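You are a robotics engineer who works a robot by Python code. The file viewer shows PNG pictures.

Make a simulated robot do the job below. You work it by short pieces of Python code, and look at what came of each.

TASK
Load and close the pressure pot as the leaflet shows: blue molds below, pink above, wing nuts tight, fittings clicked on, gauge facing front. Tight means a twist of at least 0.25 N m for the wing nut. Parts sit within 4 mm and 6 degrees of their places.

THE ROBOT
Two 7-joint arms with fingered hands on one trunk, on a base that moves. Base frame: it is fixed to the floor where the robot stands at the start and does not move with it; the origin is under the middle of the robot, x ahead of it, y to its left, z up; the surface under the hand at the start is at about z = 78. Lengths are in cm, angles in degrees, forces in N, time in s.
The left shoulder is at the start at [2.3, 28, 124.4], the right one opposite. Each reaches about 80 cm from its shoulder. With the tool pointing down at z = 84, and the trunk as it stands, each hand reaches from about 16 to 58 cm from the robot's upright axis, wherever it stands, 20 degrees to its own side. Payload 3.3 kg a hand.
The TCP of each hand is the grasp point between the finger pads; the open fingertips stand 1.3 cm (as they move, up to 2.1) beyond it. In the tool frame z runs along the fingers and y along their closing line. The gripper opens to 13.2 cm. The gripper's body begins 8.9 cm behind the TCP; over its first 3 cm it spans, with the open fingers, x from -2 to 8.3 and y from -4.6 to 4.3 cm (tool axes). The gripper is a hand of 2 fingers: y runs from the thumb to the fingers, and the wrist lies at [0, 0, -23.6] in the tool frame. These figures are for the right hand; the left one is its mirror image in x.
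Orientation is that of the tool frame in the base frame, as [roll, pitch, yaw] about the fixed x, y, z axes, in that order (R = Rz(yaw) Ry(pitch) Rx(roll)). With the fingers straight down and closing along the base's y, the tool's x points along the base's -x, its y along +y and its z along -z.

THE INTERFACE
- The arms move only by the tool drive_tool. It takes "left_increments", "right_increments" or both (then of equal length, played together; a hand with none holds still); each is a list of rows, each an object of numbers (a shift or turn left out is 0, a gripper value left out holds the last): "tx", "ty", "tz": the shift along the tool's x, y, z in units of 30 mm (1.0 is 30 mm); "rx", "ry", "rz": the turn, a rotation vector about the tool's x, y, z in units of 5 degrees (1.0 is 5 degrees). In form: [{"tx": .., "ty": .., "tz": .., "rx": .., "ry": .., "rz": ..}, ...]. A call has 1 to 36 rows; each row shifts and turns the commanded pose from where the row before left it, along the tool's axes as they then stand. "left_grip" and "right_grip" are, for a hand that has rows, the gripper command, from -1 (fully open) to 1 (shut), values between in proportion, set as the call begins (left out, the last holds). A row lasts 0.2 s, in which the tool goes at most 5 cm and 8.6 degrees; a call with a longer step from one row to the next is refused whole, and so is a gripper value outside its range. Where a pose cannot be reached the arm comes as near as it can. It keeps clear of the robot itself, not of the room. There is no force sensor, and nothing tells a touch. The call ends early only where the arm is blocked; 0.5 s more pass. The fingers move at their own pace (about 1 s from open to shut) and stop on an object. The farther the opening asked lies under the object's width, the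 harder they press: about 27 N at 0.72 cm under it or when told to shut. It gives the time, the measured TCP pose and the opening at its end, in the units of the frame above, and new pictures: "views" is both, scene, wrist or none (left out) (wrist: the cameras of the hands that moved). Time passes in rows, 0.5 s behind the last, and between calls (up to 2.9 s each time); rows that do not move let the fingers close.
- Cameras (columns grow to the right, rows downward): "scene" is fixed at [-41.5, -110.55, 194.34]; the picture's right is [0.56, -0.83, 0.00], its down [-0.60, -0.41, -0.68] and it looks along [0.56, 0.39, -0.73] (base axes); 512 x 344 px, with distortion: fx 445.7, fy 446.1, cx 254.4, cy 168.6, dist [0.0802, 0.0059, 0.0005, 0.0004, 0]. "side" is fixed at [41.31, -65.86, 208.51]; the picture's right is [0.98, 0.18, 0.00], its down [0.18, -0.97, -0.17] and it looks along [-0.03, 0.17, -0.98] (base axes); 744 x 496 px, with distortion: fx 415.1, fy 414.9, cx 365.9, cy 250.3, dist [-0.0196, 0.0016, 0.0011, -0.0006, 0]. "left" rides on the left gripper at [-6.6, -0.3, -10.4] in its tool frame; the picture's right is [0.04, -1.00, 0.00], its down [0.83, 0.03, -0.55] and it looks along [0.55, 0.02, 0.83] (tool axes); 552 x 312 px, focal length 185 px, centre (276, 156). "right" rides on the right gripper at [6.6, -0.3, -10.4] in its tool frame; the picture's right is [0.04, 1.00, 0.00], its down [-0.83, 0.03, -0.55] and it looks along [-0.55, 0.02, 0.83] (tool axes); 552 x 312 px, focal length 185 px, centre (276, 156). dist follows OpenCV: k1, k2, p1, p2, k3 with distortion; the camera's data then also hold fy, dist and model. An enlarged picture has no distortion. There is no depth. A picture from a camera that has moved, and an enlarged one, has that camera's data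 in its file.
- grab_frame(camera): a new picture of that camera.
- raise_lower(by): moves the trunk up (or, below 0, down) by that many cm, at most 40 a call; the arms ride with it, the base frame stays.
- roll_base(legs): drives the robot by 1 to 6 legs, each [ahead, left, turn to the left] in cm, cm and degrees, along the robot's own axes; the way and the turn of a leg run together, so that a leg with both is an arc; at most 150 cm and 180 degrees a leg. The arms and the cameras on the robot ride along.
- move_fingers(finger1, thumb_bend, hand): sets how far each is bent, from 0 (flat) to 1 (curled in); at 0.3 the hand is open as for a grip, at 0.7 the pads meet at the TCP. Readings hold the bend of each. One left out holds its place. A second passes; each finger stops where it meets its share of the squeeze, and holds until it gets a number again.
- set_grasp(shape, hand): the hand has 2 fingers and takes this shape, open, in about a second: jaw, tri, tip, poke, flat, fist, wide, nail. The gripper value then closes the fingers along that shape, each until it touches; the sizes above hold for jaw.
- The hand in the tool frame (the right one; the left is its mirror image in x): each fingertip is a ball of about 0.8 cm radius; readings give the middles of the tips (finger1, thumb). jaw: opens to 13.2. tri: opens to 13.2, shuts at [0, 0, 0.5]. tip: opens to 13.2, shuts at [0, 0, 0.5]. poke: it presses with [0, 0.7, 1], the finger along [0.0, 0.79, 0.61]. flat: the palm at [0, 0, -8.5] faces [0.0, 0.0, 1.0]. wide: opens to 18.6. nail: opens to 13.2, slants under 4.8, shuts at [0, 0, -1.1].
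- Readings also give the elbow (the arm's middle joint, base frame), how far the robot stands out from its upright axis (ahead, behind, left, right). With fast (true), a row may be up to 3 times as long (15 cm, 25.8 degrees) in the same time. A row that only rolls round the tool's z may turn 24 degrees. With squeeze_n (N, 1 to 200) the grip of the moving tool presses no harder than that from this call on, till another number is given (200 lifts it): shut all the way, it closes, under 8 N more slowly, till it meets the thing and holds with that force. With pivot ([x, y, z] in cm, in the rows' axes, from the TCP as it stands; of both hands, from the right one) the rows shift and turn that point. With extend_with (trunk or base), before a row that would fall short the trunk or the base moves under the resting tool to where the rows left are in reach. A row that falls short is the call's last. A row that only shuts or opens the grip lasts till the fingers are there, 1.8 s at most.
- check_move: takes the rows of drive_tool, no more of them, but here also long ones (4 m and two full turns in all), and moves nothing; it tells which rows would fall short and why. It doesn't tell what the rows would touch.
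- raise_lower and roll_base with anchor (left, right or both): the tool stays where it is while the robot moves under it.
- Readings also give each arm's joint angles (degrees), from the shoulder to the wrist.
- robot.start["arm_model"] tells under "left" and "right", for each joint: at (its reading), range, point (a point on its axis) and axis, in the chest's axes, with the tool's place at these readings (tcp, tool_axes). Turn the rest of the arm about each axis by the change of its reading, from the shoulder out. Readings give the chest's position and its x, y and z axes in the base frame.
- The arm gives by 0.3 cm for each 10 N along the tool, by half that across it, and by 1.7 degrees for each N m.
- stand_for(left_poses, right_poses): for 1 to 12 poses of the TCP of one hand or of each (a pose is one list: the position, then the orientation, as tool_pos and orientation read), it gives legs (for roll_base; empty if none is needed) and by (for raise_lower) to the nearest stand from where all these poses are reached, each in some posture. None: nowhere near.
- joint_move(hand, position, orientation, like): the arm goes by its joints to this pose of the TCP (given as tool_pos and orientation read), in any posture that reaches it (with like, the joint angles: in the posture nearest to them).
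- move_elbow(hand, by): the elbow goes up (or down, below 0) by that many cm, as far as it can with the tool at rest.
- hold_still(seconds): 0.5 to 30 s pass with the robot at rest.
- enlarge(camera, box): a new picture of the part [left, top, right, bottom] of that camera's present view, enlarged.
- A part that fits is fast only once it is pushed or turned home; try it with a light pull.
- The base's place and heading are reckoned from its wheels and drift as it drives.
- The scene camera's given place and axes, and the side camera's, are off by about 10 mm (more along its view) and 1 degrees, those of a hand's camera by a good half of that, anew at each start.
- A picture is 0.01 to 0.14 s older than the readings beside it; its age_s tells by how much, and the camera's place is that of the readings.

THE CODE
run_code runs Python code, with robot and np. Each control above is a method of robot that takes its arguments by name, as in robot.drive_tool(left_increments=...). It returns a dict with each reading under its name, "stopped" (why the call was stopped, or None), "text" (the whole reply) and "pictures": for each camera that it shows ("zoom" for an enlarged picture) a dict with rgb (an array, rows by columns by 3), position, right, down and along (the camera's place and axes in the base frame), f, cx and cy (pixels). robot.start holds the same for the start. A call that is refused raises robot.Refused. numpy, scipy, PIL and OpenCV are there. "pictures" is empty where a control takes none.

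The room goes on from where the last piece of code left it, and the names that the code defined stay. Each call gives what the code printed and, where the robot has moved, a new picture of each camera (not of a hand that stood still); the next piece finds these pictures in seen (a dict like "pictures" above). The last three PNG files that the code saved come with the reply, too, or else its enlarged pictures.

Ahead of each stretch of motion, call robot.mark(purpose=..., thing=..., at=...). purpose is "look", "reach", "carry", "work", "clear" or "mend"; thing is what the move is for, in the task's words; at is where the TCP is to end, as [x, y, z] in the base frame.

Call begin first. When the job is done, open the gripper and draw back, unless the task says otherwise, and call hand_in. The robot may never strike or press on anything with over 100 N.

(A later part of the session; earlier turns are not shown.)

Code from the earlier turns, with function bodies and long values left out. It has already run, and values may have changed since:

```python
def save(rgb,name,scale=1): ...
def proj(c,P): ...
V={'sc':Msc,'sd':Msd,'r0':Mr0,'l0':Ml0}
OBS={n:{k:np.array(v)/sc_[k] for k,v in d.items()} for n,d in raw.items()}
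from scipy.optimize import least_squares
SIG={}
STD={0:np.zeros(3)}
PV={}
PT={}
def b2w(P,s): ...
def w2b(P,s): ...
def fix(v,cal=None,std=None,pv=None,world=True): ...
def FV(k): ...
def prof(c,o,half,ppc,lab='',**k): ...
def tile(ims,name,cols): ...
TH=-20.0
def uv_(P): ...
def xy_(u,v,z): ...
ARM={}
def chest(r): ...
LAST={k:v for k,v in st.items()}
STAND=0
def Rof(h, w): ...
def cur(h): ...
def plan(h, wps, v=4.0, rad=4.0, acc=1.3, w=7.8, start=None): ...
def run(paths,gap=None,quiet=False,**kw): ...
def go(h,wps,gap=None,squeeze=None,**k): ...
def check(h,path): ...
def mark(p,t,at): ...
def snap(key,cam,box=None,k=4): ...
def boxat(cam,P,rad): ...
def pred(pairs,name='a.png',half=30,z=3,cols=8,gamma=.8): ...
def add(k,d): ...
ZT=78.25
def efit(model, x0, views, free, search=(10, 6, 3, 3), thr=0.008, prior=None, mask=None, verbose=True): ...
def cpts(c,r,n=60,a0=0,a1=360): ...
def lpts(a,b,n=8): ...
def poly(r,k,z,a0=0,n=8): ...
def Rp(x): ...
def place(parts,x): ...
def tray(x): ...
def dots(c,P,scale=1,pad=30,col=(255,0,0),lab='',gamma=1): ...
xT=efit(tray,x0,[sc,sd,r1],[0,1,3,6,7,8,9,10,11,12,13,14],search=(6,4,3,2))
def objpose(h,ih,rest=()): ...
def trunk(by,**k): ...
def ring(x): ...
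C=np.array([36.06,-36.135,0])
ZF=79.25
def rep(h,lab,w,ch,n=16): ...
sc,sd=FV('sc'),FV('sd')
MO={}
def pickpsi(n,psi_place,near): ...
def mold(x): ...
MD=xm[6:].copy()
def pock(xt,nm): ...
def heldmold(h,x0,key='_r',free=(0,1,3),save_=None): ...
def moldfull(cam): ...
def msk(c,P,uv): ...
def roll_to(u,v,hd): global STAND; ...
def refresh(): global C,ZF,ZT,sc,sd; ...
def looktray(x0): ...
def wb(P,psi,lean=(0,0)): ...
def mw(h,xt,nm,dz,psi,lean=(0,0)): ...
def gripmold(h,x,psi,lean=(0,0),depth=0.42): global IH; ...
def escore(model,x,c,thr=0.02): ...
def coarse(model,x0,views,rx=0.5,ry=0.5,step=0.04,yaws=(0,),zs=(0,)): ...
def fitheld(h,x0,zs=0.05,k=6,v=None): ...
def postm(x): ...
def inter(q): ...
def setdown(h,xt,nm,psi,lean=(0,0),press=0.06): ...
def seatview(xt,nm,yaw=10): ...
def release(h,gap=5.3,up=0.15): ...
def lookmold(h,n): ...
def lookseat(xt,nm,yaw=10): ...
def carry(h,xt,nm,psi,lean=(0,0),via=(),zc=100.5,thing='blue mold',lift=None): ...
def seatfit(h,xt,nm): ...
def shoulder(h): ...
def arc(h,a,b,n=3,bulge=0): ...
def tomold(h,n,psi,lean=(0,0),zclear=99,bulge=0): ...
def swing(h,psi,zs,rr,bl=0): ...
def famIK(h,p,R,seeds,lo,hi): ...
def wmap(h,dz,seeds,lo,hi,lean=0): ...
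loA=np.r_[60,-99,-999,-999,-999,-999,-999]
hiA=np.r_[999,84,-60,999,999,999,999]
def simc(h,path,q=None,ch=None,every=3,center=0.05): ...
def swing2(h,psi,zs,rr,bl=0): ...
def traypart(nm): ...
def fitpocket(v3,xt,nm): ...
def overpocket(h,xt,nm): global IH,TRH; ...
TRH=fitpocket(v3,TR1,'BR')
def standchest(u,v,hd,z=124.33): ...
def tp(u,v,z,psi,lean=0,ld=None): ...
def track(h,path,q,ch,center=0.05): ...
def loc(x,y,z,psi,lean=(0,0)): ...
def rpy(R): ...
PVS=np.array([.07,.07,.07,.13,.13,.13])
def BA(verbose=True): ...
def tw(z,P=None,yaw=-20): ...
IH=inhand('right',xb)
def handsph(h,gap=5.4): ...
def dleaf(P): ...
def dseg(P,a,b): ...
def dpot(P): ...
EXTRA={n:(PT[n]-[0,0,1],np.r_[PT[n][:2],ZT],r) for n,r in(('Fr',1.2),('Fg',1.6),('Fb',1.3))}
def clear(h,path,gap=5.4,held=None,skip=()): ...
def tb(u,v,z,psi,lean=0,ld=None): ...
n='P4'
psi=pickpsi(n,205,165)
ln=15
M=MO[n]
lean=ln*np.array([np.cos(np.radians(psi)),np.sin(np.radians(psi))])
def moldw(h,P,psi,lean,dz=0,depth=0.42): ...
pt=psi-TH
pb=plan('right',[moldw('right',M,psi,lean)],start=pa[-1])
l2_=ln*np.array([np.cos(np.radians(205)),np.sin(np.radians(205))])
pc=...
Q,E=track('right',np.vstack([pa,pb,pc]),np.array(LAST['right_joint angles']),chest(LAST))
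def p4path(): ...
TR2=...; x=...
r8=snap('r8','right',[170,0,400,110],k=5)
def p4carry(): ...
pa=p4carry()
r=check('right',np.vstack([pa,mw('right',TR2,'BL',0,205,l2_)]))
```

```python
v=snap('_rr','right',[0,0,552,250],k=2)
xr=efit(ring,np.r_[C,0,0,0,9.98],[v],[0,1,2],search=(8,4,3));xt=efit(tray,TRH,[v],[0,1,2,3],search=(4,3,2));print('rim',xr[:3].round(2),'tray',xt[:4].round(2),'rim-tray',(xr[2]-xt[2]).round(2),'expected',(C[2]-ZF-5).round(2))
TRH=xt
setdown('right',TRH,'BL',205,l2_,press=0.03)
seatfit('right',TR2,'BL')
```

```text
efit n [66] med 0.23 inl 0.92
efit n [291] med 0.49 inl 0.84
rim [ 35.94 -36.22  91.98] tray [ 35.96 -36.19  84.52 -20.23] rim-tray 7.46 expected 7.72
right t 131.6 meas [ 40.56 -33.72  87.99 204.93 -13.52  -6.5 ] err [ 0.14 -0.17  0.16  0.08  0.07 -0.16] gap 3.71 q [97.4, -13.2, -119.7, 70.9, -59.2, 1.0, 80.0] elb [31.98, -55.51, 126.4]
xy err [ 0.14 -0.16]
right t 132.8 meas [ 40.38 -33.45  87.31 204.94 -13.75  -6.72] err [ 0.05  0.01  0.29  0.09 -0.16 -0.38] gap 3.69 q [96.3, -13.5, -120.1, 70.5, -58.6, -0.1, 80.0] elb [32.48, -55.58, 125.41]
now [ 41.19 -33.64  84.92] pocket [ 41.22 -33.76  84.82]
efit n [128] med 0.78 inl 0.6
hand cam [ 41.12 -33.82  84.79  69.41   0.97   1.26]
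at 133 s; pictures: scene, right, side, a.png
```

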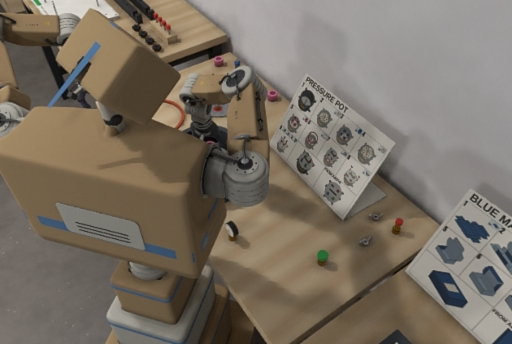

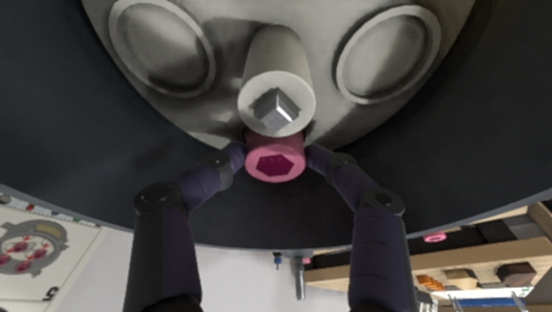

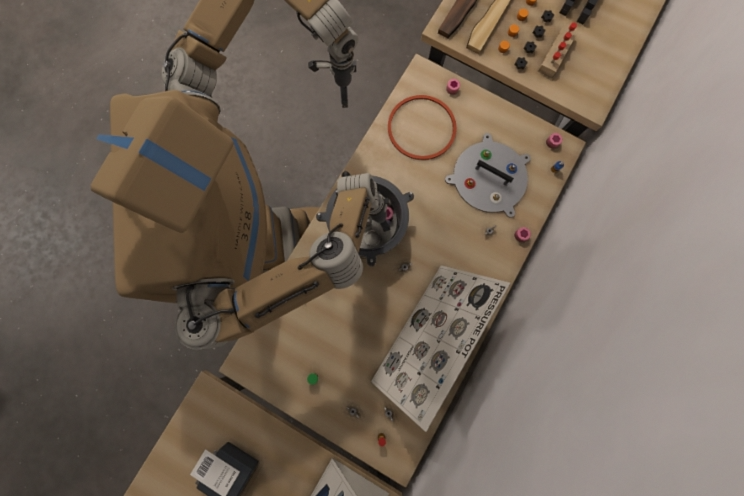

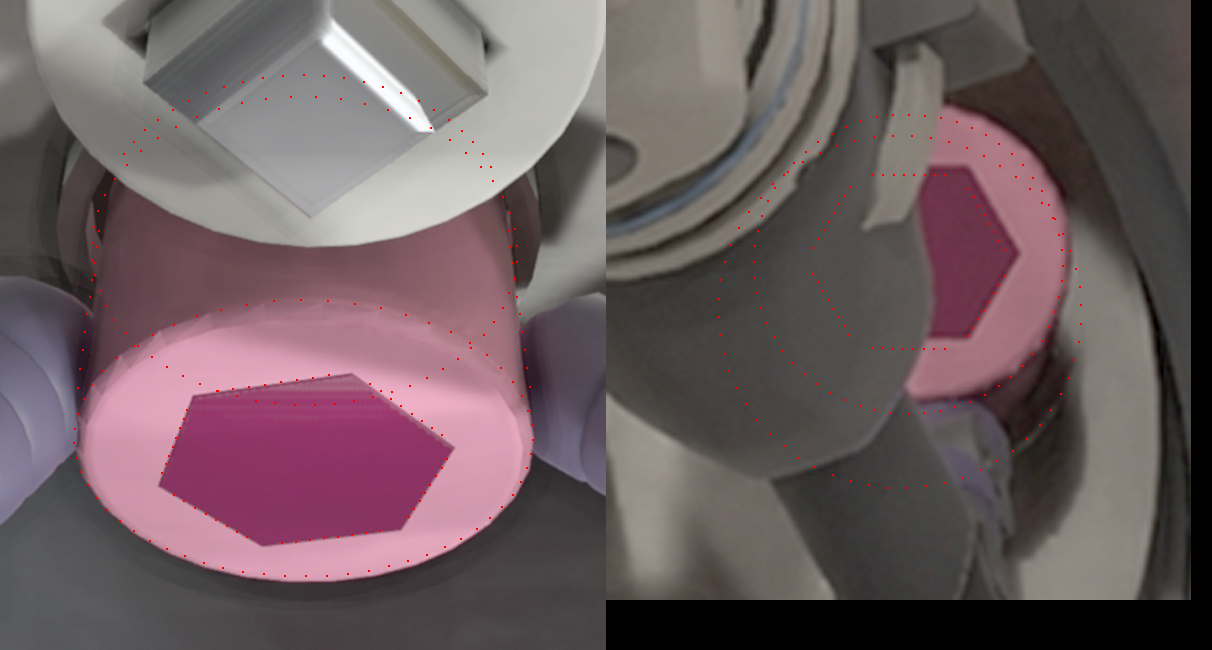

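```python
def moldH(cam):
    def f(x):
        R=Rp(x);d=R.T@(cam['position']-x[:3]);az=np.degrees(np.arctan2(d[1],d[0]));dd=np.hypot(d[0],d[1]);ha=np.degrees(np.arccos(min(1,2.1/dd)))
        return place([cpts([0,0,x[9]],2.09,40,az-ha*.7,az+ha*.7)],x)
    return f
for n,k in(('B4','sc'),('P4','sc'),('B2','sc'),('P1','sc'),('P3','sc'),('B2','l2'),('P1','l8')):
    c=FV(k);x=efit(mold,MO[n],[c],[0,1],search=(4,3),verbose=False);x=efit(moldH(c),np.r_[x,-0.05],[c],[9],search=(5 if k[0]=='l' else 3,2),verbose=False);print(n,k,round(x[2]+x[9],2))
tile([prof(sc,np.r_[PT[n][:2],79.3],3,80,n,grid=.5) for n in('B4','P1','N3')]+[prof(FV('l2'),np.r_[PT['Lw'][:2],79.3],3,80,'Lw',grid=.5),prof(FV('l4'),np.r_[PT['N2'][:2],79.3],3,80,'N2',grid=.5),prof(FV('r5'),np.r_[PT['Fg'][:2],80.3],3,80,'Fg',grid=.5)],'a.png',3)
```

```text
B4 sc 78.22
P4 sc 78.26
B2 sc 78.21
P1 sc 78.17
P3 sc 78.18
B2 l2 78.24
P1 l8 78.2
at 133 s; pictures: a.png
```

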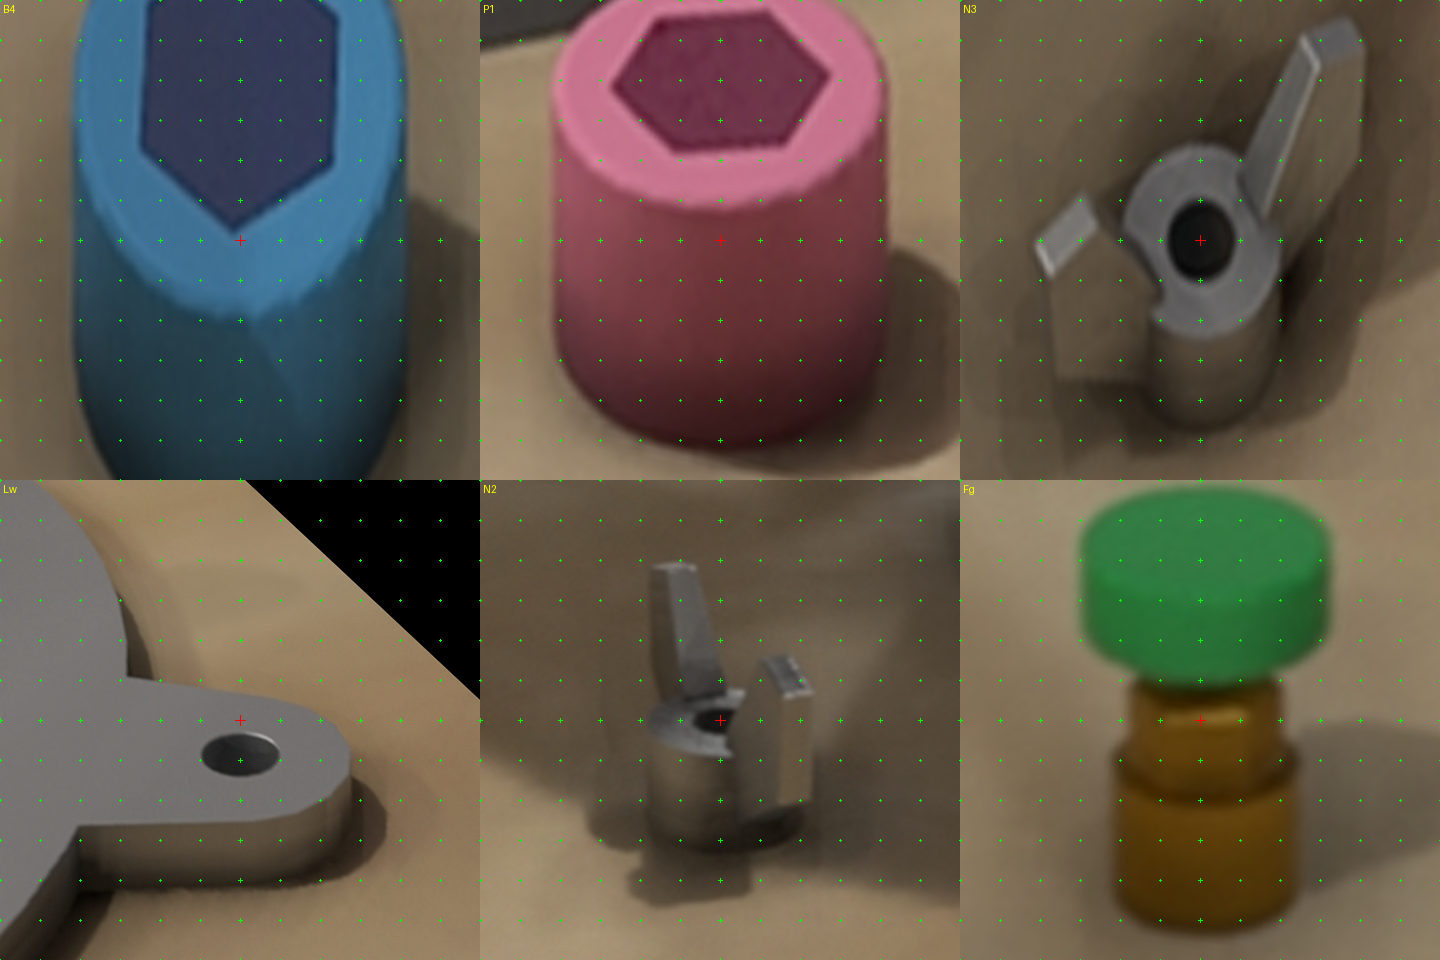

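```python
ZB=78.08
def pock(xt,nm):
    a=np.radians({'BL':45,'FL':135,'FR':225,'BR':315}[nm]+xt[3]);return np.r_[xt[:2]+5.79*np.array([np.cos(a),np.sin(a)]),xt[2]+0.38]
def moldfull(cam):
    def f(x):
        R=Rp(x);d=R.T@(cam['position']-x[:3]);az=np.degrees(np.arctan2(d[1],d[0]));dd=np.hypot(d[0],d[1]);ha=np.degrees(np.arccos(min(1,2.1/dd)))
        parts=[cpts([0,0,x[8]],x[6],60)]+poly(x[7],6,3.03,0,8)+[cpts([0,0,-0.06],2.09,24,az-ha*.8,az+ha*.8)]
        for s in(-1,1):
            a=np.radians(az+s*ha);e=2.09*np.array([np.cos(a),np.sin(a),0]);parts.append(lpts(e,e+[0,0,2.9],10))
        return place(parts,x)
    return f
TR2[2]=ZF+5.2
def trial(h,ch,name,pts,q0):
    pa=plan(h,pts[1:],start=pts[0]);Q,E=track(h,pa,q0,ch)
    print('  %-7s err %.1f'%(name,E.max()),uv_(pa[E.argmax(),:3]).round(0) if E.max()>.1 else '','min',Q.min(0).round(0),'max',Q.max(0).round(0));return Q[-1]
for (u0,v0,hd,z0) in((-31.8,12,-45,124.3),(-31.8,13,-42,127),(-31.8,16,-45,127)):
    ch=standchest(u0,v0,hd,z0);print(u0,v0,hd,z0,uv_(ch[0]+ch[1]@ARM['left']['pt'][1]).round(1))
    w0=tp(20,10,99,150);q=famIK('left',ch[1].T@(w0[:3]-ch[0]),ch[1].T@Rof('left',w0[3:]),[[120,44,-126,108,-71,17,55]],loA,hiA)
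    q=trial('left',ch,'P3',[w0,tp(44,22,89,171,15),tp(44,22,80.8,171,15),tp(44,22,89,171,15),tp(20,5,99.5,150,15),tp(4,-4,99.5,135,15),tp(4,-4,87,135,15),tp(4,-4,98,135,15)],q)
    q=trial('left',ch,'P2',[tp(4,-4,98,135,15),tp(20,8,98,145,15),tp(32,30,89,155,15),tp(39.5,56,88,163,15),tp(39.5,56,80.8,163,15),tp(39.5,56,89,163,15),tp(32,30,89.5,125,15),tp(20,8,99.5,85,15),tp(-4,-4,99.5,45,15),tp(-4,-4,87,45,15),tp(-4,-4,98,45,15)],q)
    q=trial('left',ch,'P1',[tp(-4,-4,98,45,15),tp(18,8,98,60),tp(24,28,87.5,70),tp(18,48,86,80),tp(1,56.4,86,93),tp(1,56.4,80.8,93),tp(1,56.4,87,93),tp(18,48,87.5,100),tp(24,28,88.5,110),tp(18,8,99.5,125),tp(-4,4,99.5,135),tp(-4,4,87,135),tp(-4,4,98,135)],q)
    q=trial('left',ch,'gasket',[tp(-4,4,98,135),tp(16,10,97,120),tp(20,28,87,110),tp(10.5,40,84,105),tp(10.5,40,79.4,105),tp(10.5,40,86,105),tp(22,34,89,100),tp(24,24,98,95),tp(11,0,98,90),tp(11,0,93,90),tp(11,0,98,90)],q)
    q=trial('left',ch,'lid',[tp(11,0,98,90),tp(27,34.7,90,0),tp(27,34.7,82,0),tp(27,32,90,0),tp(22,20,101,40),tp(0,0,101,90),tp(0,0,96,90),tp(0,0,101,90)],q)
```

```text
-31.8 12 -45 124.3 [-10.1  30.2 124.3]
  P3      err 0.0  min [  81.   11. -124.   43.  -80.  -14.   35.] max [ 120.   61. -102.  122.  -52.   16.  105.]
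  P2      err 0.0  min [  53.   15. -120.   30.  -81.  -12.  -15.] max [118.  97. -83. 125. -29.  41. 105.]
  P1      err 0.0  min [  50.   11. -131.  107.  -83.   -8.  -75.] max [118. 144. -64. 134. -37.  15. 119.]
  gasket  err 2.7 [11.  0. 95.] min [ -66.   15. -123.  109.  -80.  -21.  -19.] max [118. 147.  66. 134. -51.  18. 116.]
  lid     err 33.9 [ 0.  0. 98.] min [ -66.  108.   -9.   97.  -84.    8. -118.] max [-25. 147. 134. 136. -44.  23.  61.]
-31.8 13 -42 127 [-11.2  32.4 127. ]
  P3      err 0.0  min [  74.    7. -124.   18.  -79.  -16.   30.] max [114.  53. -96. 114. -45.  25.  99.]
  P2      err 0.0  min [  51.   10. -118.   17.  -77.  -13.  -10.] max [110.  89. -85. 117. -26.  45.  99.]
  P1      err 0.0  min [  53.    7. -137.  100.  -82.  -12.  -70.] max [111. 132. -74. 126. -28.  12. 112.]
  gasket  err 0.0  min [  67.   11. -122.   94.  -82.  -22.  -16.] max [112.  99. -88. 127. -45.  15. 110.]
  lid     err 0.0  min [  87.   10. -122.   88.  -83.   -0. -126.] max [ 117.   79. -106.  120.  -62.   16.   54.]
-31.8 16 -45 127 [-10.2  34.3 127. ]
  P3      err 0.0  min [  75.    6. -123.   25.  -78.  -14.   35.] max [113.  53. -98. 110. -49.  16.  98.]
  P2      err 0.0  min [  54.    9. -118.   40.  -77.  -14.   -3.] max [110.  92. -83. 114. -28.  31.  98.]
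  P1      err 0.0  min [  51.    6. -141.  100.  -82.  -16.  -68.] max [111. 134. -73. 127. -25.  13. 112.]
  gasket  err 0.0  min [  66.   10. -122.   90.  -82.  -25.  -10.] max [112.  99. -88. 130. -44.  16. 109.]
  lid     err 0.0  min [  87.    9. -122.   91.  -83.   -1. -122.] max [ 117.   80. -105.  118.  -62.   17.   53.]
at 133 s; pictures: none, as the robot has not moved
```

```python
wr=loc(40,-24,97,162)
mark('clear','pink mold',wr);release('right',5.3,0.2)
c=cur('right');hi=c.copy();hi[2]=99;wr[3]=wr[3]+360*round((c[3]-wr[3])/360)
pa=plan('right',[([c[0],c[1],90],1.5),hi,wr+[0,0,1,0,0,0]],rad=4);clear('right',pa);r=check('right',pa)
if 'every row' in r['text']:
    run({'right':pa});tile(lookseat(TR2,'BL'),'a.png',2)
    mark('reach','pink mold',[PT['P3'][0],PT['P3'][1],80.8])
    trunk(4);r=roll_to(-31.6,14,-44)
```

```text
clear {'pot': (1.6, 5, [4.0, 4.0, 88.0])}
check 12 every row is in reach
right fingertips at the last pose, as now bent (base frame): [[43.1, -53.9, 97.6], [43.1, -60.9, 97.7]]
right t 137.2 meas [ 43.06 -57.34  98.17 179.8   -0.    -0.2 ] err [-0.03  0.03  0.17 -0.2  -0.   -0.2 ] gap 5.36 q [114.6, 29.2, -115.4, 102.7, -72.1, 16.9, 89.7] elb [35.42, -76.6, 133.7]
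efit n [108] med 0.25 inl 0.94
seat BL [0.07 0.07] hex 29.3
chest [-1.63, -46.49, 128.17] [0.9512, 0.3083, -0.0128] [-56.4, 19.7]
leg [-1.95, 40.76, -82.15] goal [ 10.63 -11.84   0.  ] -64.15179187535517
None [10.64, -11.73, -64.6] [-32.2  14.2   0. ]
left t 142.3 meas [ 57.62 -31.07 103.   110.7   -0.08  -0.35] err [0. 0. 0. 0. 0. 0.] gap 5.31 q [112.1, 48.1, -109.0, 106.7, -83.7, 12.9, 52.2] elb [63.44, -11.5, 135.41]
right t 142.3 meas [  6.01 -58.2  102.12  97.4   -0.28  -0.14] err [0. 0. 0. 0. 0. 0.] gap 5.36 q [105.2, 31.3, -101.8, 100.0, -83.5, 11.4, 86.2] elb [-14.06, -54.31, 134.34]
at 142 s; pictures: scene, right, left, side, a.png
```

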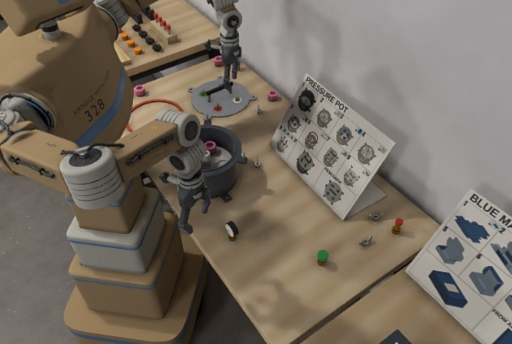

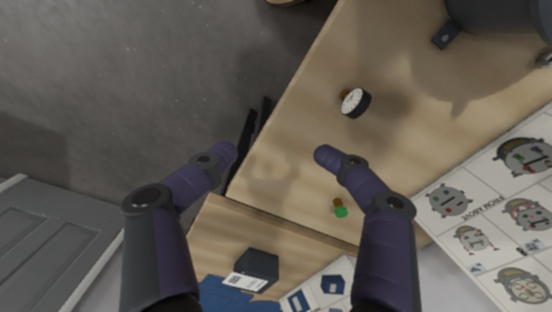

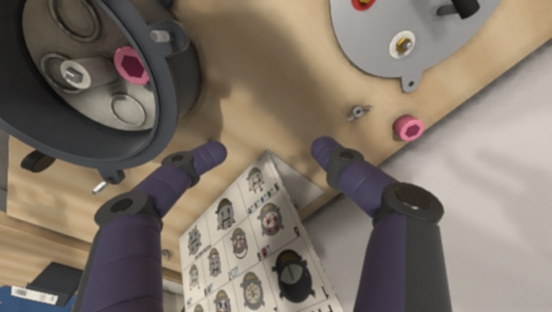

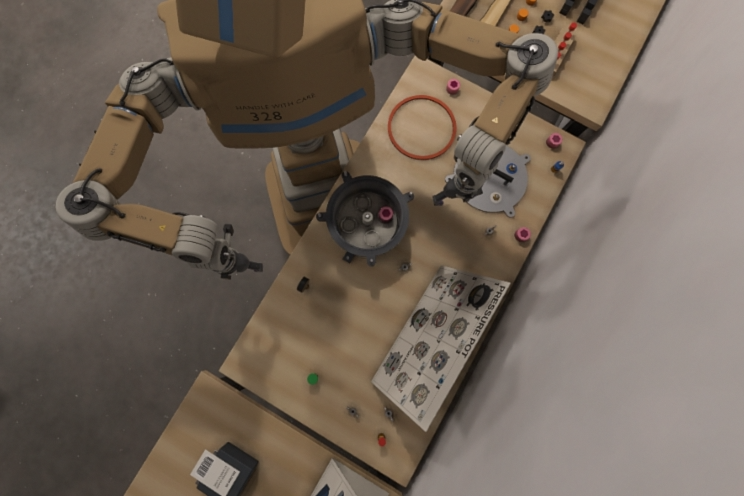

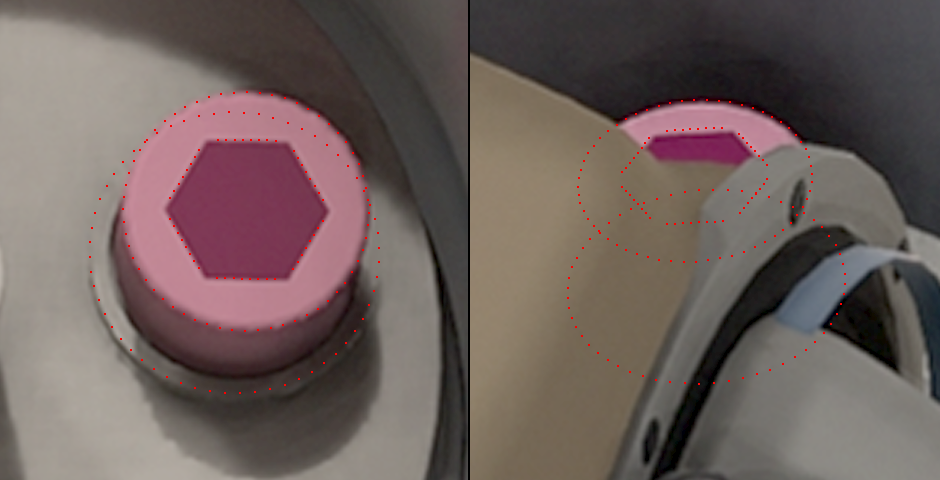

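```python
l9=snap('l9','left',[30,0,450,215],k=4);r9=snap('r9','right',[310,10,552,235],k=4)
pred([('l9',['SBL','SBR','post','N1','P3','Lw','Kw','cBL']),('r9',['SBR','foot','Fg','cBR'])],half=60,z=2,cols=6)
save(r9['rgb'][250:500,50:300],'b.png',3)
```

```text
at 142 s; pictures: a.png, b.png
```

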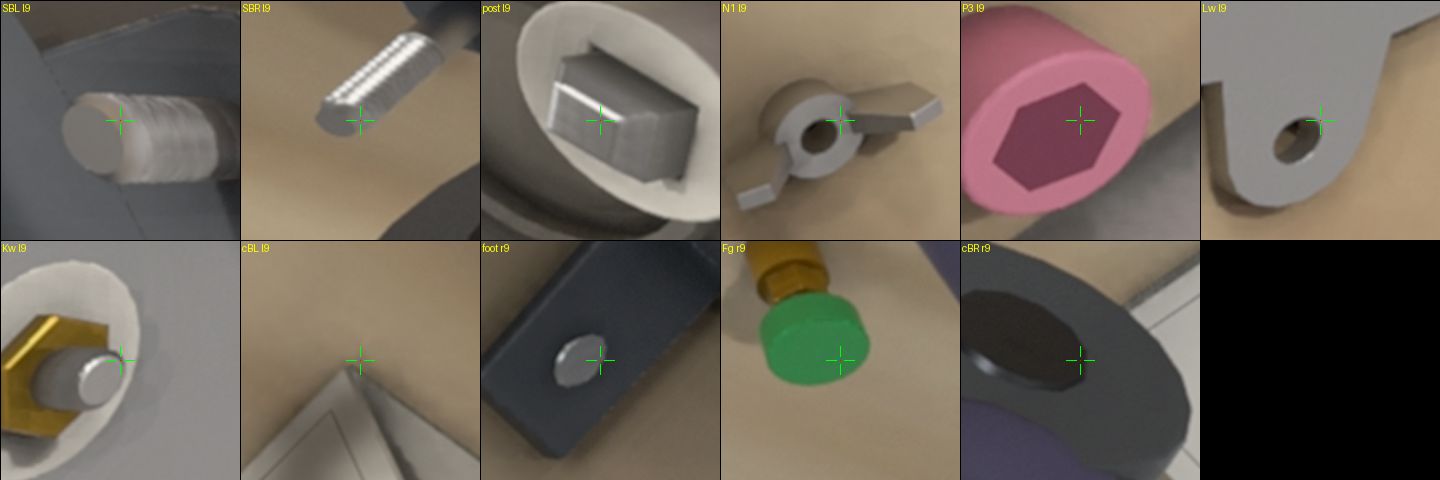

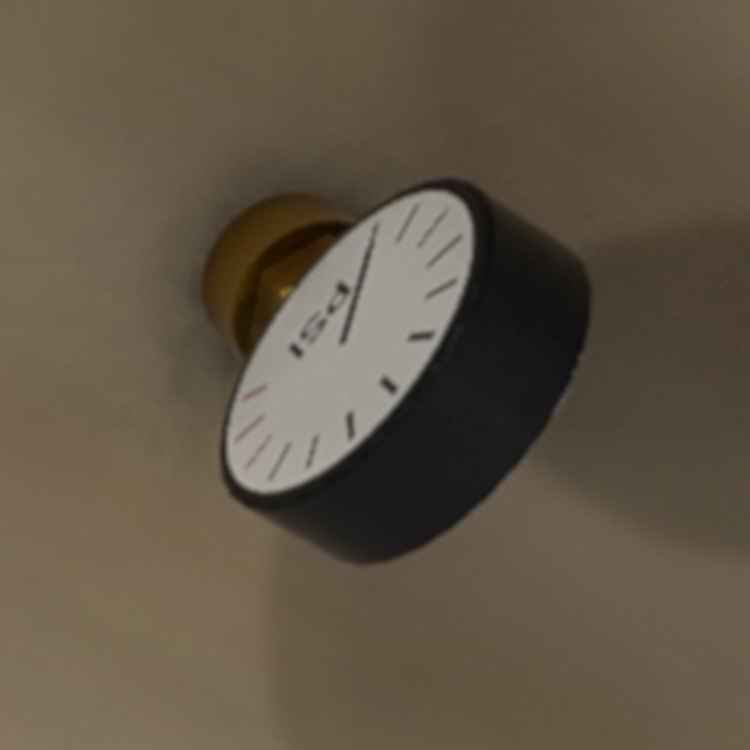

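```python
add('l9',{'SBL':(-27,14),'SBR':(-24,-3),'post':(-14,7),'N1':(-20,16),'P3':(-23,16),'Lw':(-23,20),'Kw':(-19,19),'cBL':(-13,9)});add('r9',{'foot':(-20,1),'Fg':(-23,-8)});SIG['Fg','r9']=2;SIG['foot','r9']=2;SIG['cBL','l9']=2
def reg(keys):
    ob={k:[(PT[n],OBS[n][k],SIG.get((n,k),1.2)) for n in OBS if k in OBS[n]] for k in keys}
    def res(x):
        std=dict(STD);std[STAND]=x[:3];r=[]
        for i,k in enumerate(keys):
            c=fix(V[k],None,std,x[3+6*i:9+6*i]);r+=[(proj(c,P)-uv)/s for P,uv,s in ob[k]]+[x[3+6*i:9+6*i]/PVS]
        return np.concatenate(r)
    s=least_squares(res,np.r_[STD[STAND],np.zeros(6*len(keys))],loss='soft_l1',f_scale=2);STD[STAND]=s.x[:3]
    for i,k in enumerate(keys): PV[k]=s.x[3+6*i:9+6*i]
    print('stand',STD[STAND].round(2),'rms',np.sqrt((s.fun**2).mean()).round(2),{k:PV[k].round(2).tolist() for k in keys},'base at',uv_(b2w(np.r_[LAST['robot x, y, heading'][:2],0],STAND)).round(1))
reg(['l9','r9'])
def ldir(l,psi): return l*np.array([np.cos(np.radians(psi)),np.sin(np.radians(psi))])
n='P3';M=MO[n];psi=pickpsi(n,115,150);print(psi-TH)
for ln in(15,18):
    lean=ldir(ln,psi)
    pa=plan('left',[moldw('left',M,psi,lean,9),(moldw('left',M,psi,lean,2.4),2)],rad=5);pb=plan('left',[moldw('left',M,psi,lean)],start=pa[-1])
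    pc=plan('left',[moldw('left',M,psi,lean,8.5),tb(20,7,100,150,ln),tb(4.1,-4.1,100,135,ln),moldw('left',pock(TR2,'BR'),115,ldir(ln,115))],start=pb[-1],rad=5)
    r=check('left',np.vstack([pa,pb,pc]));clear('left',np.vstack([pa,pb]));clear('left',pc,4,[(0,0,1.3,2.5)],skip=['bench'])
    Q,E=track('left',np.vstack([pa,pb,pc]),np.array(LAST['left_joint angles']),chest(LAST));print(E.max(),Q.min(0).round(0),Q.max(0).round(0))
```

```text
stand [ 1.   -0.08  0.54] rms 0.75 {'l9': [0.02, 0.01, -0.02, -0.08, 0.15, 0.07], 'r9': [-0.02, 0.01, -0.01, 0.09, 0.02, 0.04]} base at [-31.4  14.2   0. ]
170.66583071795495
check 36 every row is in reach
left fingertips at the last pose, as now bent (base frame): [[34.1, -42.7, 86.9], [40.5, -39.8, 86.9]]
clear {'wall': (3.5, 0, [44.0, 22.0, 86.0]), 'bench': (1.2, 1, [44.0, 22.0, 81.0])}
clear {'pot': (1.5, 18, [4.0, -4.0, 91.0]), 'wall': (2.2, 18, [44.0, 22.0, 82.0])}
0.00016798550442143024 [  69.    7. -137.   16.  -81.  -21.   33.] [ 114.   56. -101.  116.  -32.   32.   99.]
check 36 every row is in reach
left fingertips at the last pose, as now bent (base frame): [[34.1, -42.7, 86.9], [40.5, -39.8, 87.0]]
clear {'wall': (3.5, 0, [44.0, 22.0, 86.0]), 'bench': (1.2, 1, [44.0, 22.0, 81.0])}
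clear {'pot': (1.4, 18, [4.0, -4.0, 90.0]), 'wall': (2.2, 18, [44.0, 22.0, 82.0])}
0.00015819093359365448 [  68.    7. -120.   19.  -81.  -25.   29.] [114.  58. -90. 119. -44.  13. 103.]
at 142 s; pictures: scene, side
```

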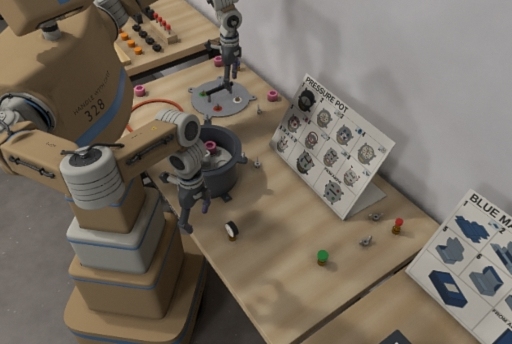

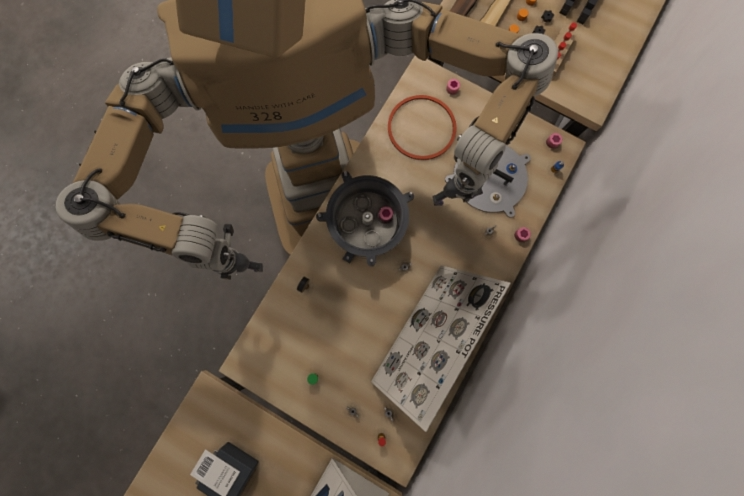

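```python
ln=17;lean=ldir(ln,psi)
mark('reach','pink mold',moldw('left',M,psi,lean))
go('left',[moldw('left',M,psi,lean,9),(moldw('left',M,psi,lean,2.4),2)],rad=5)
x,v=lookmold('left',n);dots(v,moldfull(v)(x)[0],480,pad=60).save('b.png')
assert np.linalg.norm(x[:3]-M[:3])<0.6
x[2]=(x[2]+ZT)/2
gripmold('left',x,psi,lean,depth=0.55)
def carry2(h,nm,psi,lean,via):
    c=cur(h);w=mw(h,TR2,nm,1.6,psi,lean);hi=w.copy();hi[2]=99.7
    pa=plan(h,[(c+[0,0,via[0],0,0,0],3)]+via[1:]+[hi,(w,2.5)],rad=5);clear(h,pa,4,[(0,0,1.3,2.5)],skip=['bench']);r=check(h,np.vstack([pa,mw(h,TR2,nm,0,psi,lean)]))
    if 'every row' in r['text']:
        mark('carry','pink mold',mw(h,TR2,nm,0,psi,lean));run({h:pa});overpocket(h,TR2,nm)
carry2('left','BR',115,ldir(ln,115),[8.5,tb(20,7,100,150,ln)])
```

```text
left t 145.9 meas [ 84.35 -30.76  83.12 150.09 -14.51   8.46] err [-0.07  0.15 -0.12 -0.04  0.31  0.13] gap 5.31 q [76.1, 43.8, -116.1, 37.6, -44.0, 9.9, 40.6] elb [62.62, -13.22, 121.32]
efit n [152] med 0.52 inl 0.68
seen [ 85.39 -30.66  78.29 -14.29] known [ 85.46 -30.65  78.25 -14.33]
left t 147.5 meas [ 84.28 -30.97  80.79 150.06 -14.93   8.15] err [-0.07 -0.05  0.05 -0.07 -0.1  -0.18] gap 5.31 q [72.4, 38.8, -121.9, 29.7, -38.8, 15.6, 44.3] elb [61.25, -15.03, 119.18]
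left t 149.0 meas [ 84.29 -30.97  80.79 150.16 -15.11   8.22] err [-0.06 -0.05  0.05  0.04 -0.29 -0.11] gap 3.68 q [72.4, 38.8, -121.9, 29.7, -38.8, 15.6, 44.3] elb [61.36, -15.12, 119.19]
 tips [[-0.06, 2.76, 0.5], [0.0, -2.51, 0.47]] bend [0.58, 0.6]
efit n [150] med 0.71 inl 0.58
held [ 85.34 -30.96  78.31 -14.15  -0.32  -0.21] [-0.47  0.24  2.45]
clear {'pot': (1.6, 18, [4.0, -4.0, 92.0]), 'wall': (2.3, 18, [44.0, 22.0, 82.0])}
check 22 every row is in reach
left fingertips at the last pose, as now bent (base frame): [[35.0, -42.3, 86.9], [39.8, -40.1, 87.0]]
left t 154.4 meas [ 37.46 -41.1   88.86 114.6   -7.04  15.37] err [-0.05 -0.15 -0.1   0.14  0.15 -0.04] gap 3.61 q [94.1, 6.6, -119.9, 106.4, -62.8, -21.4, 97.3] elb [50.16, -27.79, 128.78]
efit n [149] med 0.62 inl 0.66
efit n [120] med 0.81 inl 0.62
mold [ 38.35 -41.56  86.46 -49.72  -0.24  -0.  ] IH [-0.44  0.26  2.37] 
pocket [ 38.43 -41.4   84.88] by hand cam [ 38.42 -41.31  85.05] [ 35.98 -36.06  84.67 -20.07]
at 154 s; pictures: scene, left, side, b.png, a.png
```

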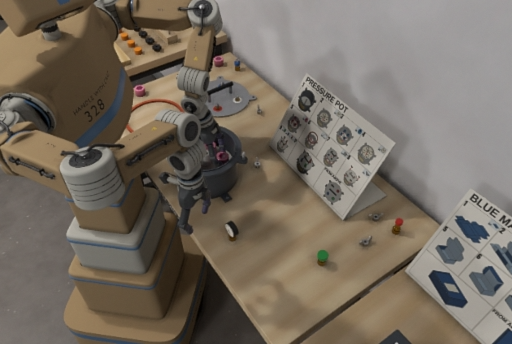

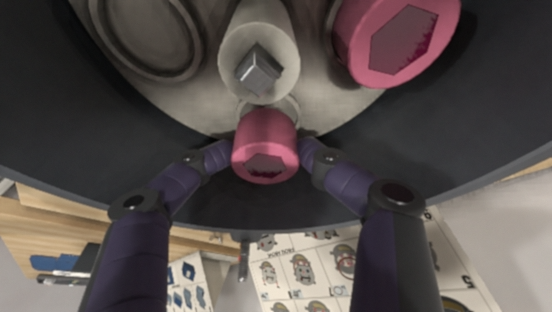

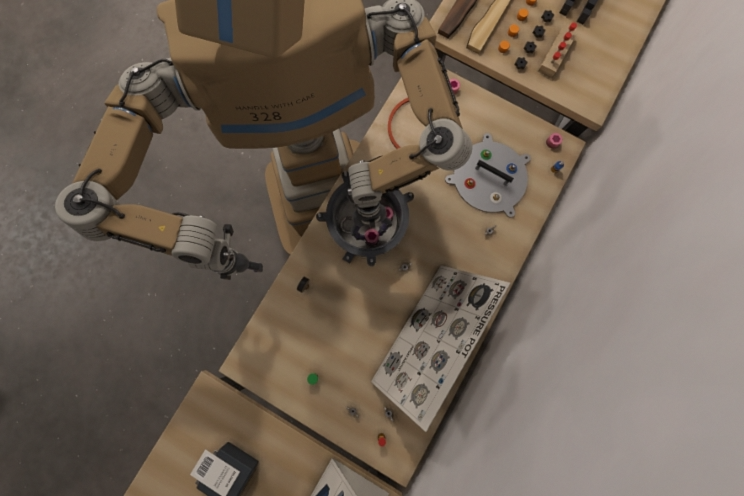

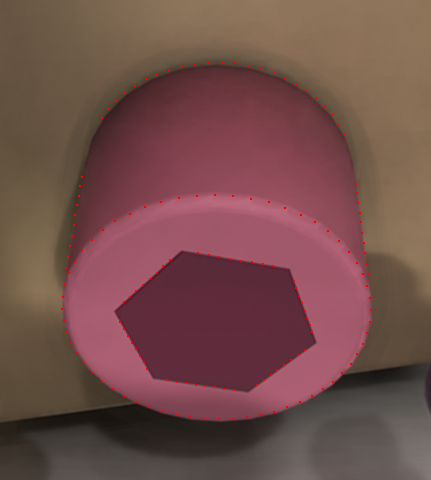

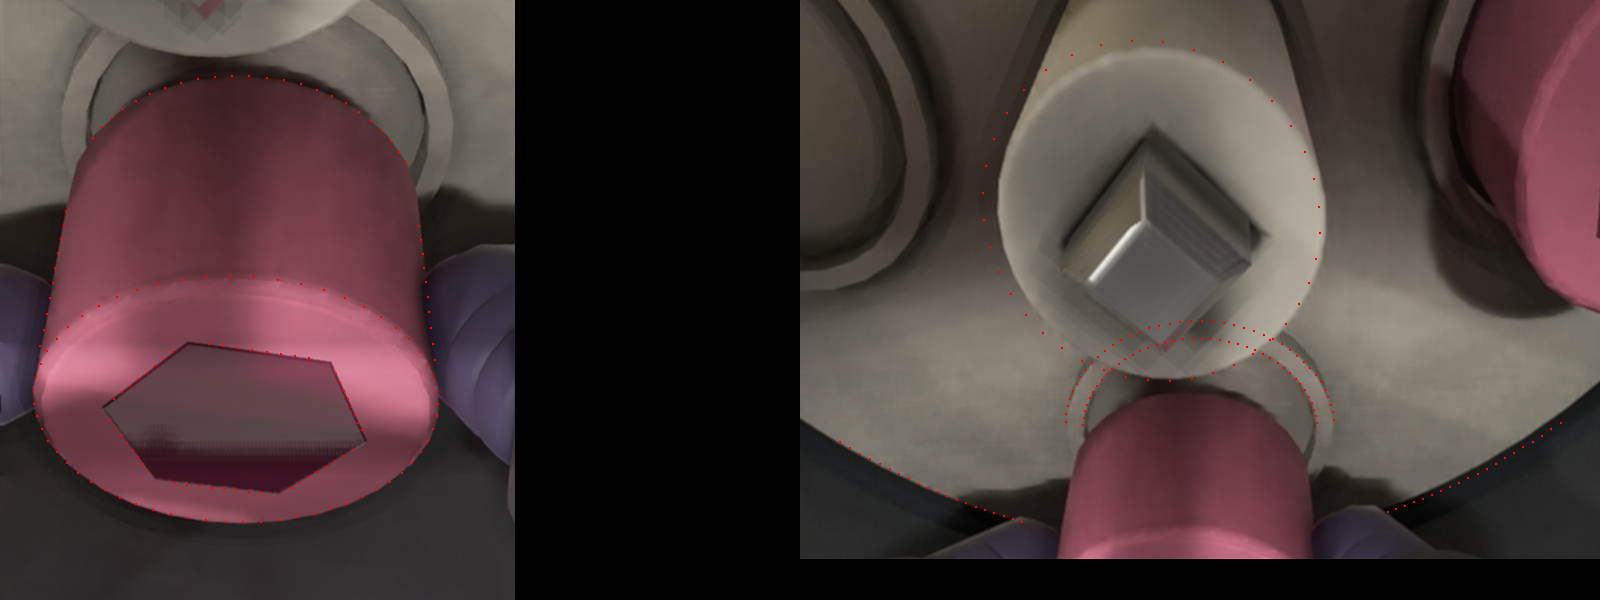

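```python
def fitpocket(v3,xt,nm):
    x=coarse(traypart(nm),xt,[v3],step=0.04,rx=.4,ry=.4,zs=(-.1,0,.1,.2))
    return efit(traypart(nm),x,[v3],[0,1,2,3,4,5],search=(8,6,4,3),prior={3:0.15,4:.2,5:.2})
v3=fix(V['_r3']);TRH=fitpocket(v3,TR2,'BR');print(TRH[:6].round(2),pock(TRH,'BR').round(2))
xo=np.r_[objpose('left',IH),MD];b=snap('_sd','side',boxat('side',xo[:3]+[0,0,2],3),6)
xs=efit(mold,xo-np.r_[0,0,TRH[2]-TR2[2],np.zeros(6)],[b],[0,1],search=(5,3,2));print('side',xs[:3].round(2),'off',(xs[:2]-pock(TR2,'BR')[:2]).round(2),'hand off',(xo[:2]-pock(TRH,'BR')[:2]).round(2))
tile([dots(v3,traypart('BR')(TRH)[0],800),dots(b,mold(xs)[0],500)],'a.png',2)
```

```text
efit n [136] med 0.29 inl 0.83
[ 36.   -36.15  84.49 -20.17   0.93   0.53] [ 38.43 -41.41  84.87]
efit n [108] med 0.27 inl 0.96
side [ 38.35 -41.6   86.47] off [-0.08 -0.21] hand off [-0.09 -0.16]
at 154 s; pictures: a.png
```

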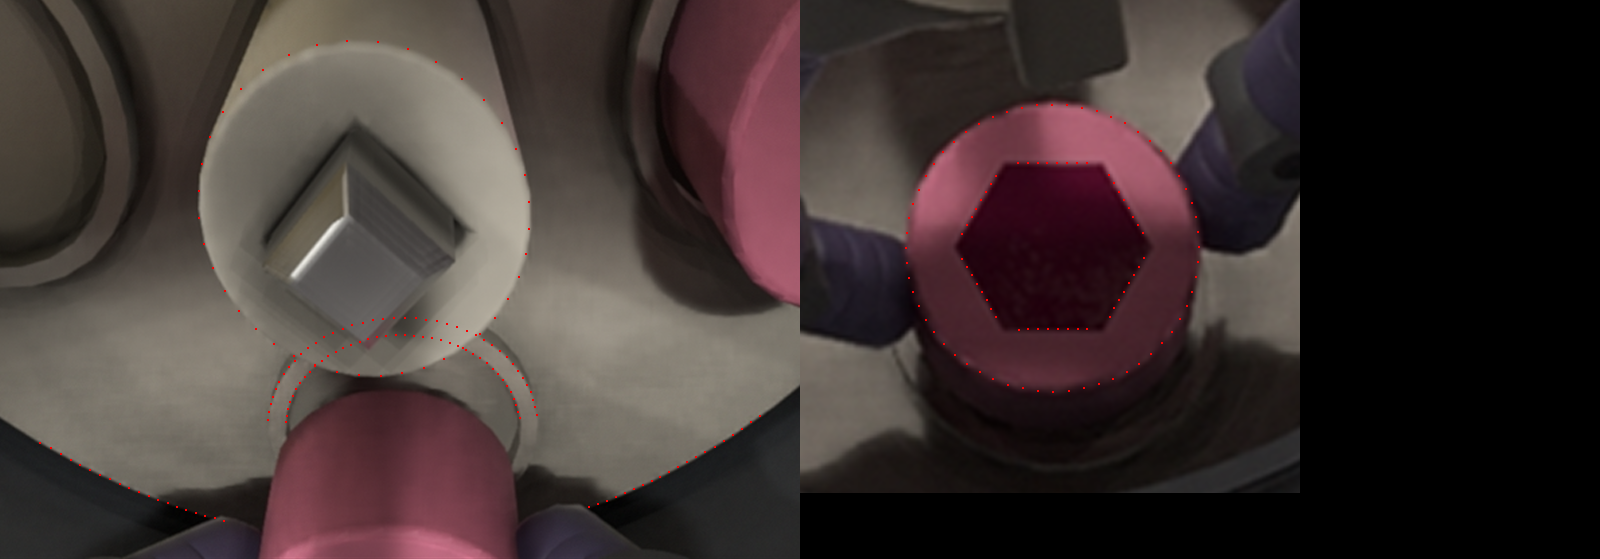

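```python
TRH[1]+=0.02
setdown('left',TRH,'BR',115,ldir(ln,115),press=0.0)
seatfit('left',TR2,'BR')
```

```text
left t 155.3 meas [ 37.48 -40.94  88.04 114.59  -6.94  15.41] err [-0.06 -0.02  0.15  0.13  0.24  0.  ] gap 3.61 q [92.7, 6.7, -120.6, 105.7, -62.0, -22.7, 96.6] elb [50.03, -27.86, 127.96]
xy err [-0.07 -0.02]
left t 156.2 meas [ 37.64 -40.81  87.28 114.6   -7.04  15.37] err [ 0.06  0.1   0.16  0.14  0.15 -0.04] gap 3.63 q [91.6, 6.6, -121.1, 104.6, -61.2, -23.4, 95.6] elb [50.24, -27.7, 127.38]
now [ 38.53 -41.27  84.88] pocket [ 38.43 -41.39  84.87]
efit n [134] med 0.78 inl 0.64
hand cam [ 38.42 -41.45  84.9  -49.85   0.03   0.33]
at 156 s; pictures: scene, left, side, a.png
```

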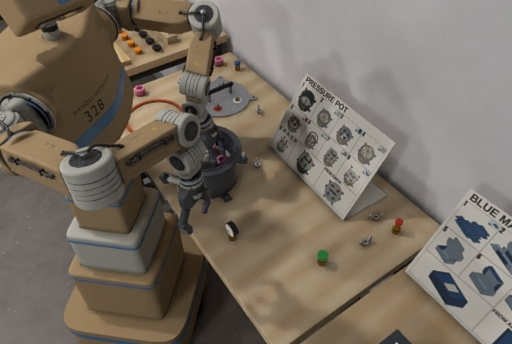

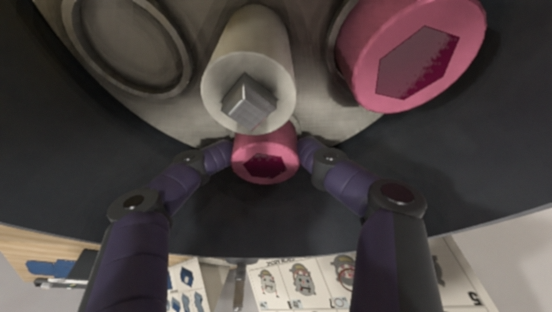

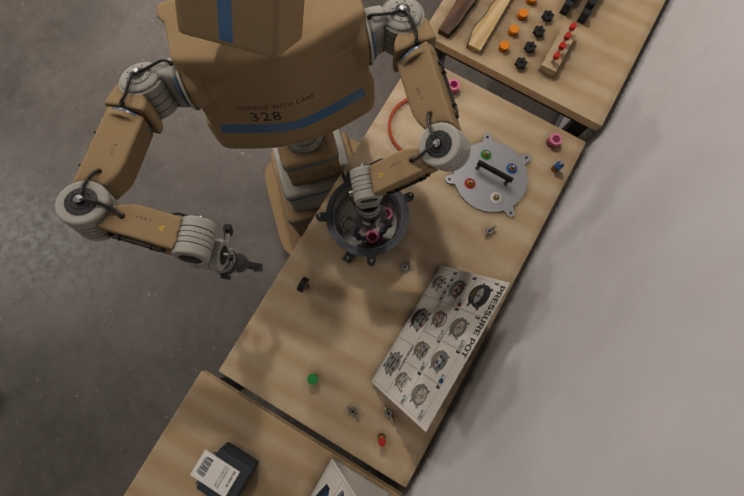

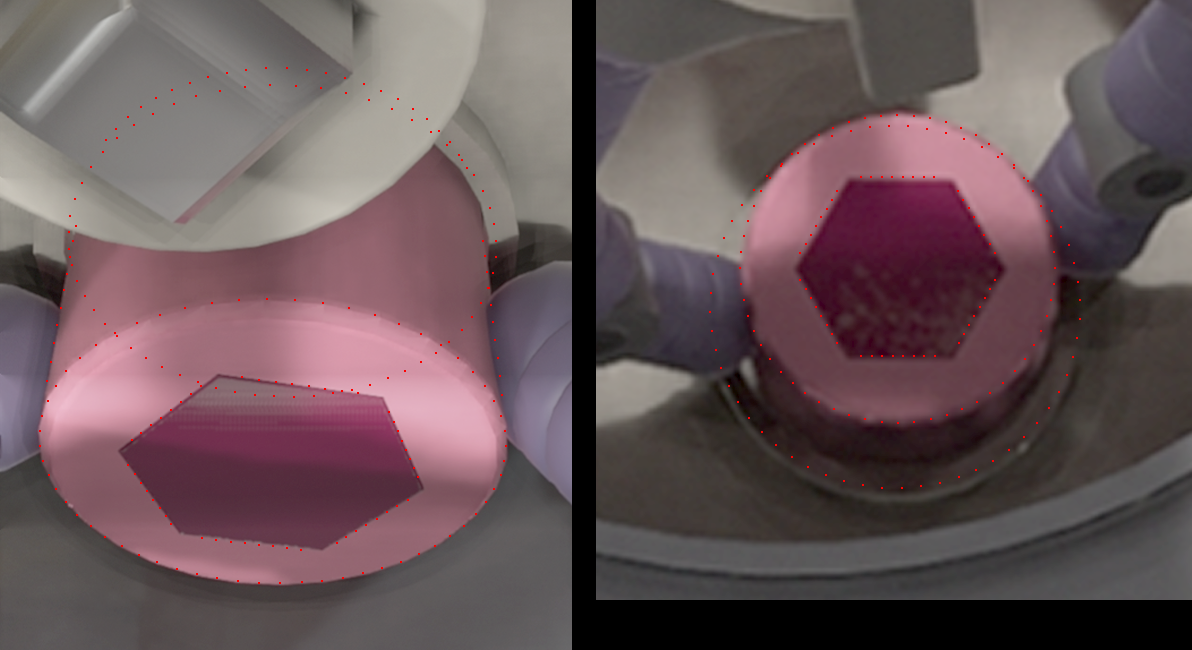

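```python
EXTRA['handle']=(xy_(20.5,34.7,82.6),xy_(33.2,34.7,82.6),1.0)
n='P2';M=MO[n];psi=pickpsi(n,25,145);pt=psi-TH;print(pt);ln=17;lean=ldir(ln,psi)
def p2path():
    c=cur('left');hi=c.copy();hi[2]=98.5
    return plan('left',[([c[0],c[1],90],1.5),hi,tb(18,8,98,145,ln),tb(33,32,89.5,155,ln),moldw('left',M,psi,lean,7),(moldw('left',M,psi,lean,2.4),2)],rad=6)
pa=p2path();pb=plan('left',[moldw('left',M,psi,lean)],start=pa[-1])
via=[tb(33,32,90.5,125,ln),tb(18,8,100,85,ln)]
pc=plan('left',[moldw('left',M,psi,lean,8.5)]+via+[tb(-4.1,-4.1,99.7,45,ln),moldw('left',pock(TR2,'FR'),25,ldir(ln,25))],start=pb[-1],rad=5)
r0_=check('left',np.vstack([pa,pb]));r=check('left',np.vstack([pa,pb,pc]));clear('left',np.vstack([pa,pb]));clear('left',pc,4,[(0,0,1.3,2.5)],skip=['bench'])
if 'every row' in r['text'] and 'every row' in r0_['text']:
    mark('clear','pink mold',np.r_[cur('left')[:2],98]);release('left')
    mark('reach','pink mold',pb[-1]);run({'left':p2path()})
    x,v=lookmold('left',n);tile(lookseat(TR2,'BR')+[dots(v,moldfull(v)(x)[0],480,pad=60)],'a.png',3)
```

```text
162.66835856033268
check 28 every row is in reach
left fingertips at the last pose, as now bent (base frame): [[90.2, 0.8, 80.4], [93.3, 4.8, 80.6]]
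check 36 every row is in reach
left fingertips at the last pose, as now bent (base frame): [[28.7, -35.8, 87.1], [30.8, -40.5, 87.2]]
clear {'pot': (1.6, 4, [4.0, -4.0, 88.0]), 'bench': (1.3, 1, [39.0, 56.0, 81.0]), 'handle': (4.3, 1, [35.0, 39.0, 89.0])}
clear {'pot': (1.4, 18, [-4.0, -4.0, 91.0]), 'Fb': (4.6, 18, [37.0, 49.0, 90.0]), 'handle': (3.4, 18, [33.0, 34.0, 91.0])}
left t 163.9 meas [ 91.67   2.91  83.41 142.14 -13.6   10.2 ] err [-0.03  0.04  0.13  0.02 -0.08 -0.11] gap 5.38 q [58.2, 79.0, -129.9, 39.2, -4.6, 34.7, 29.6] elb [64.55, 5.33, 122.58]
efit n [151] med 0.5 inl 0.64
seen [92.25  3.1  78.3   7.96] known [92.41  3.19 78.29  7.67]
efit n [108] med 0.35 inl 0.95
seat BR [ 0.08 -0.01] hex 29.4
at 164 s; pictures: scene, left, side, a.png
```

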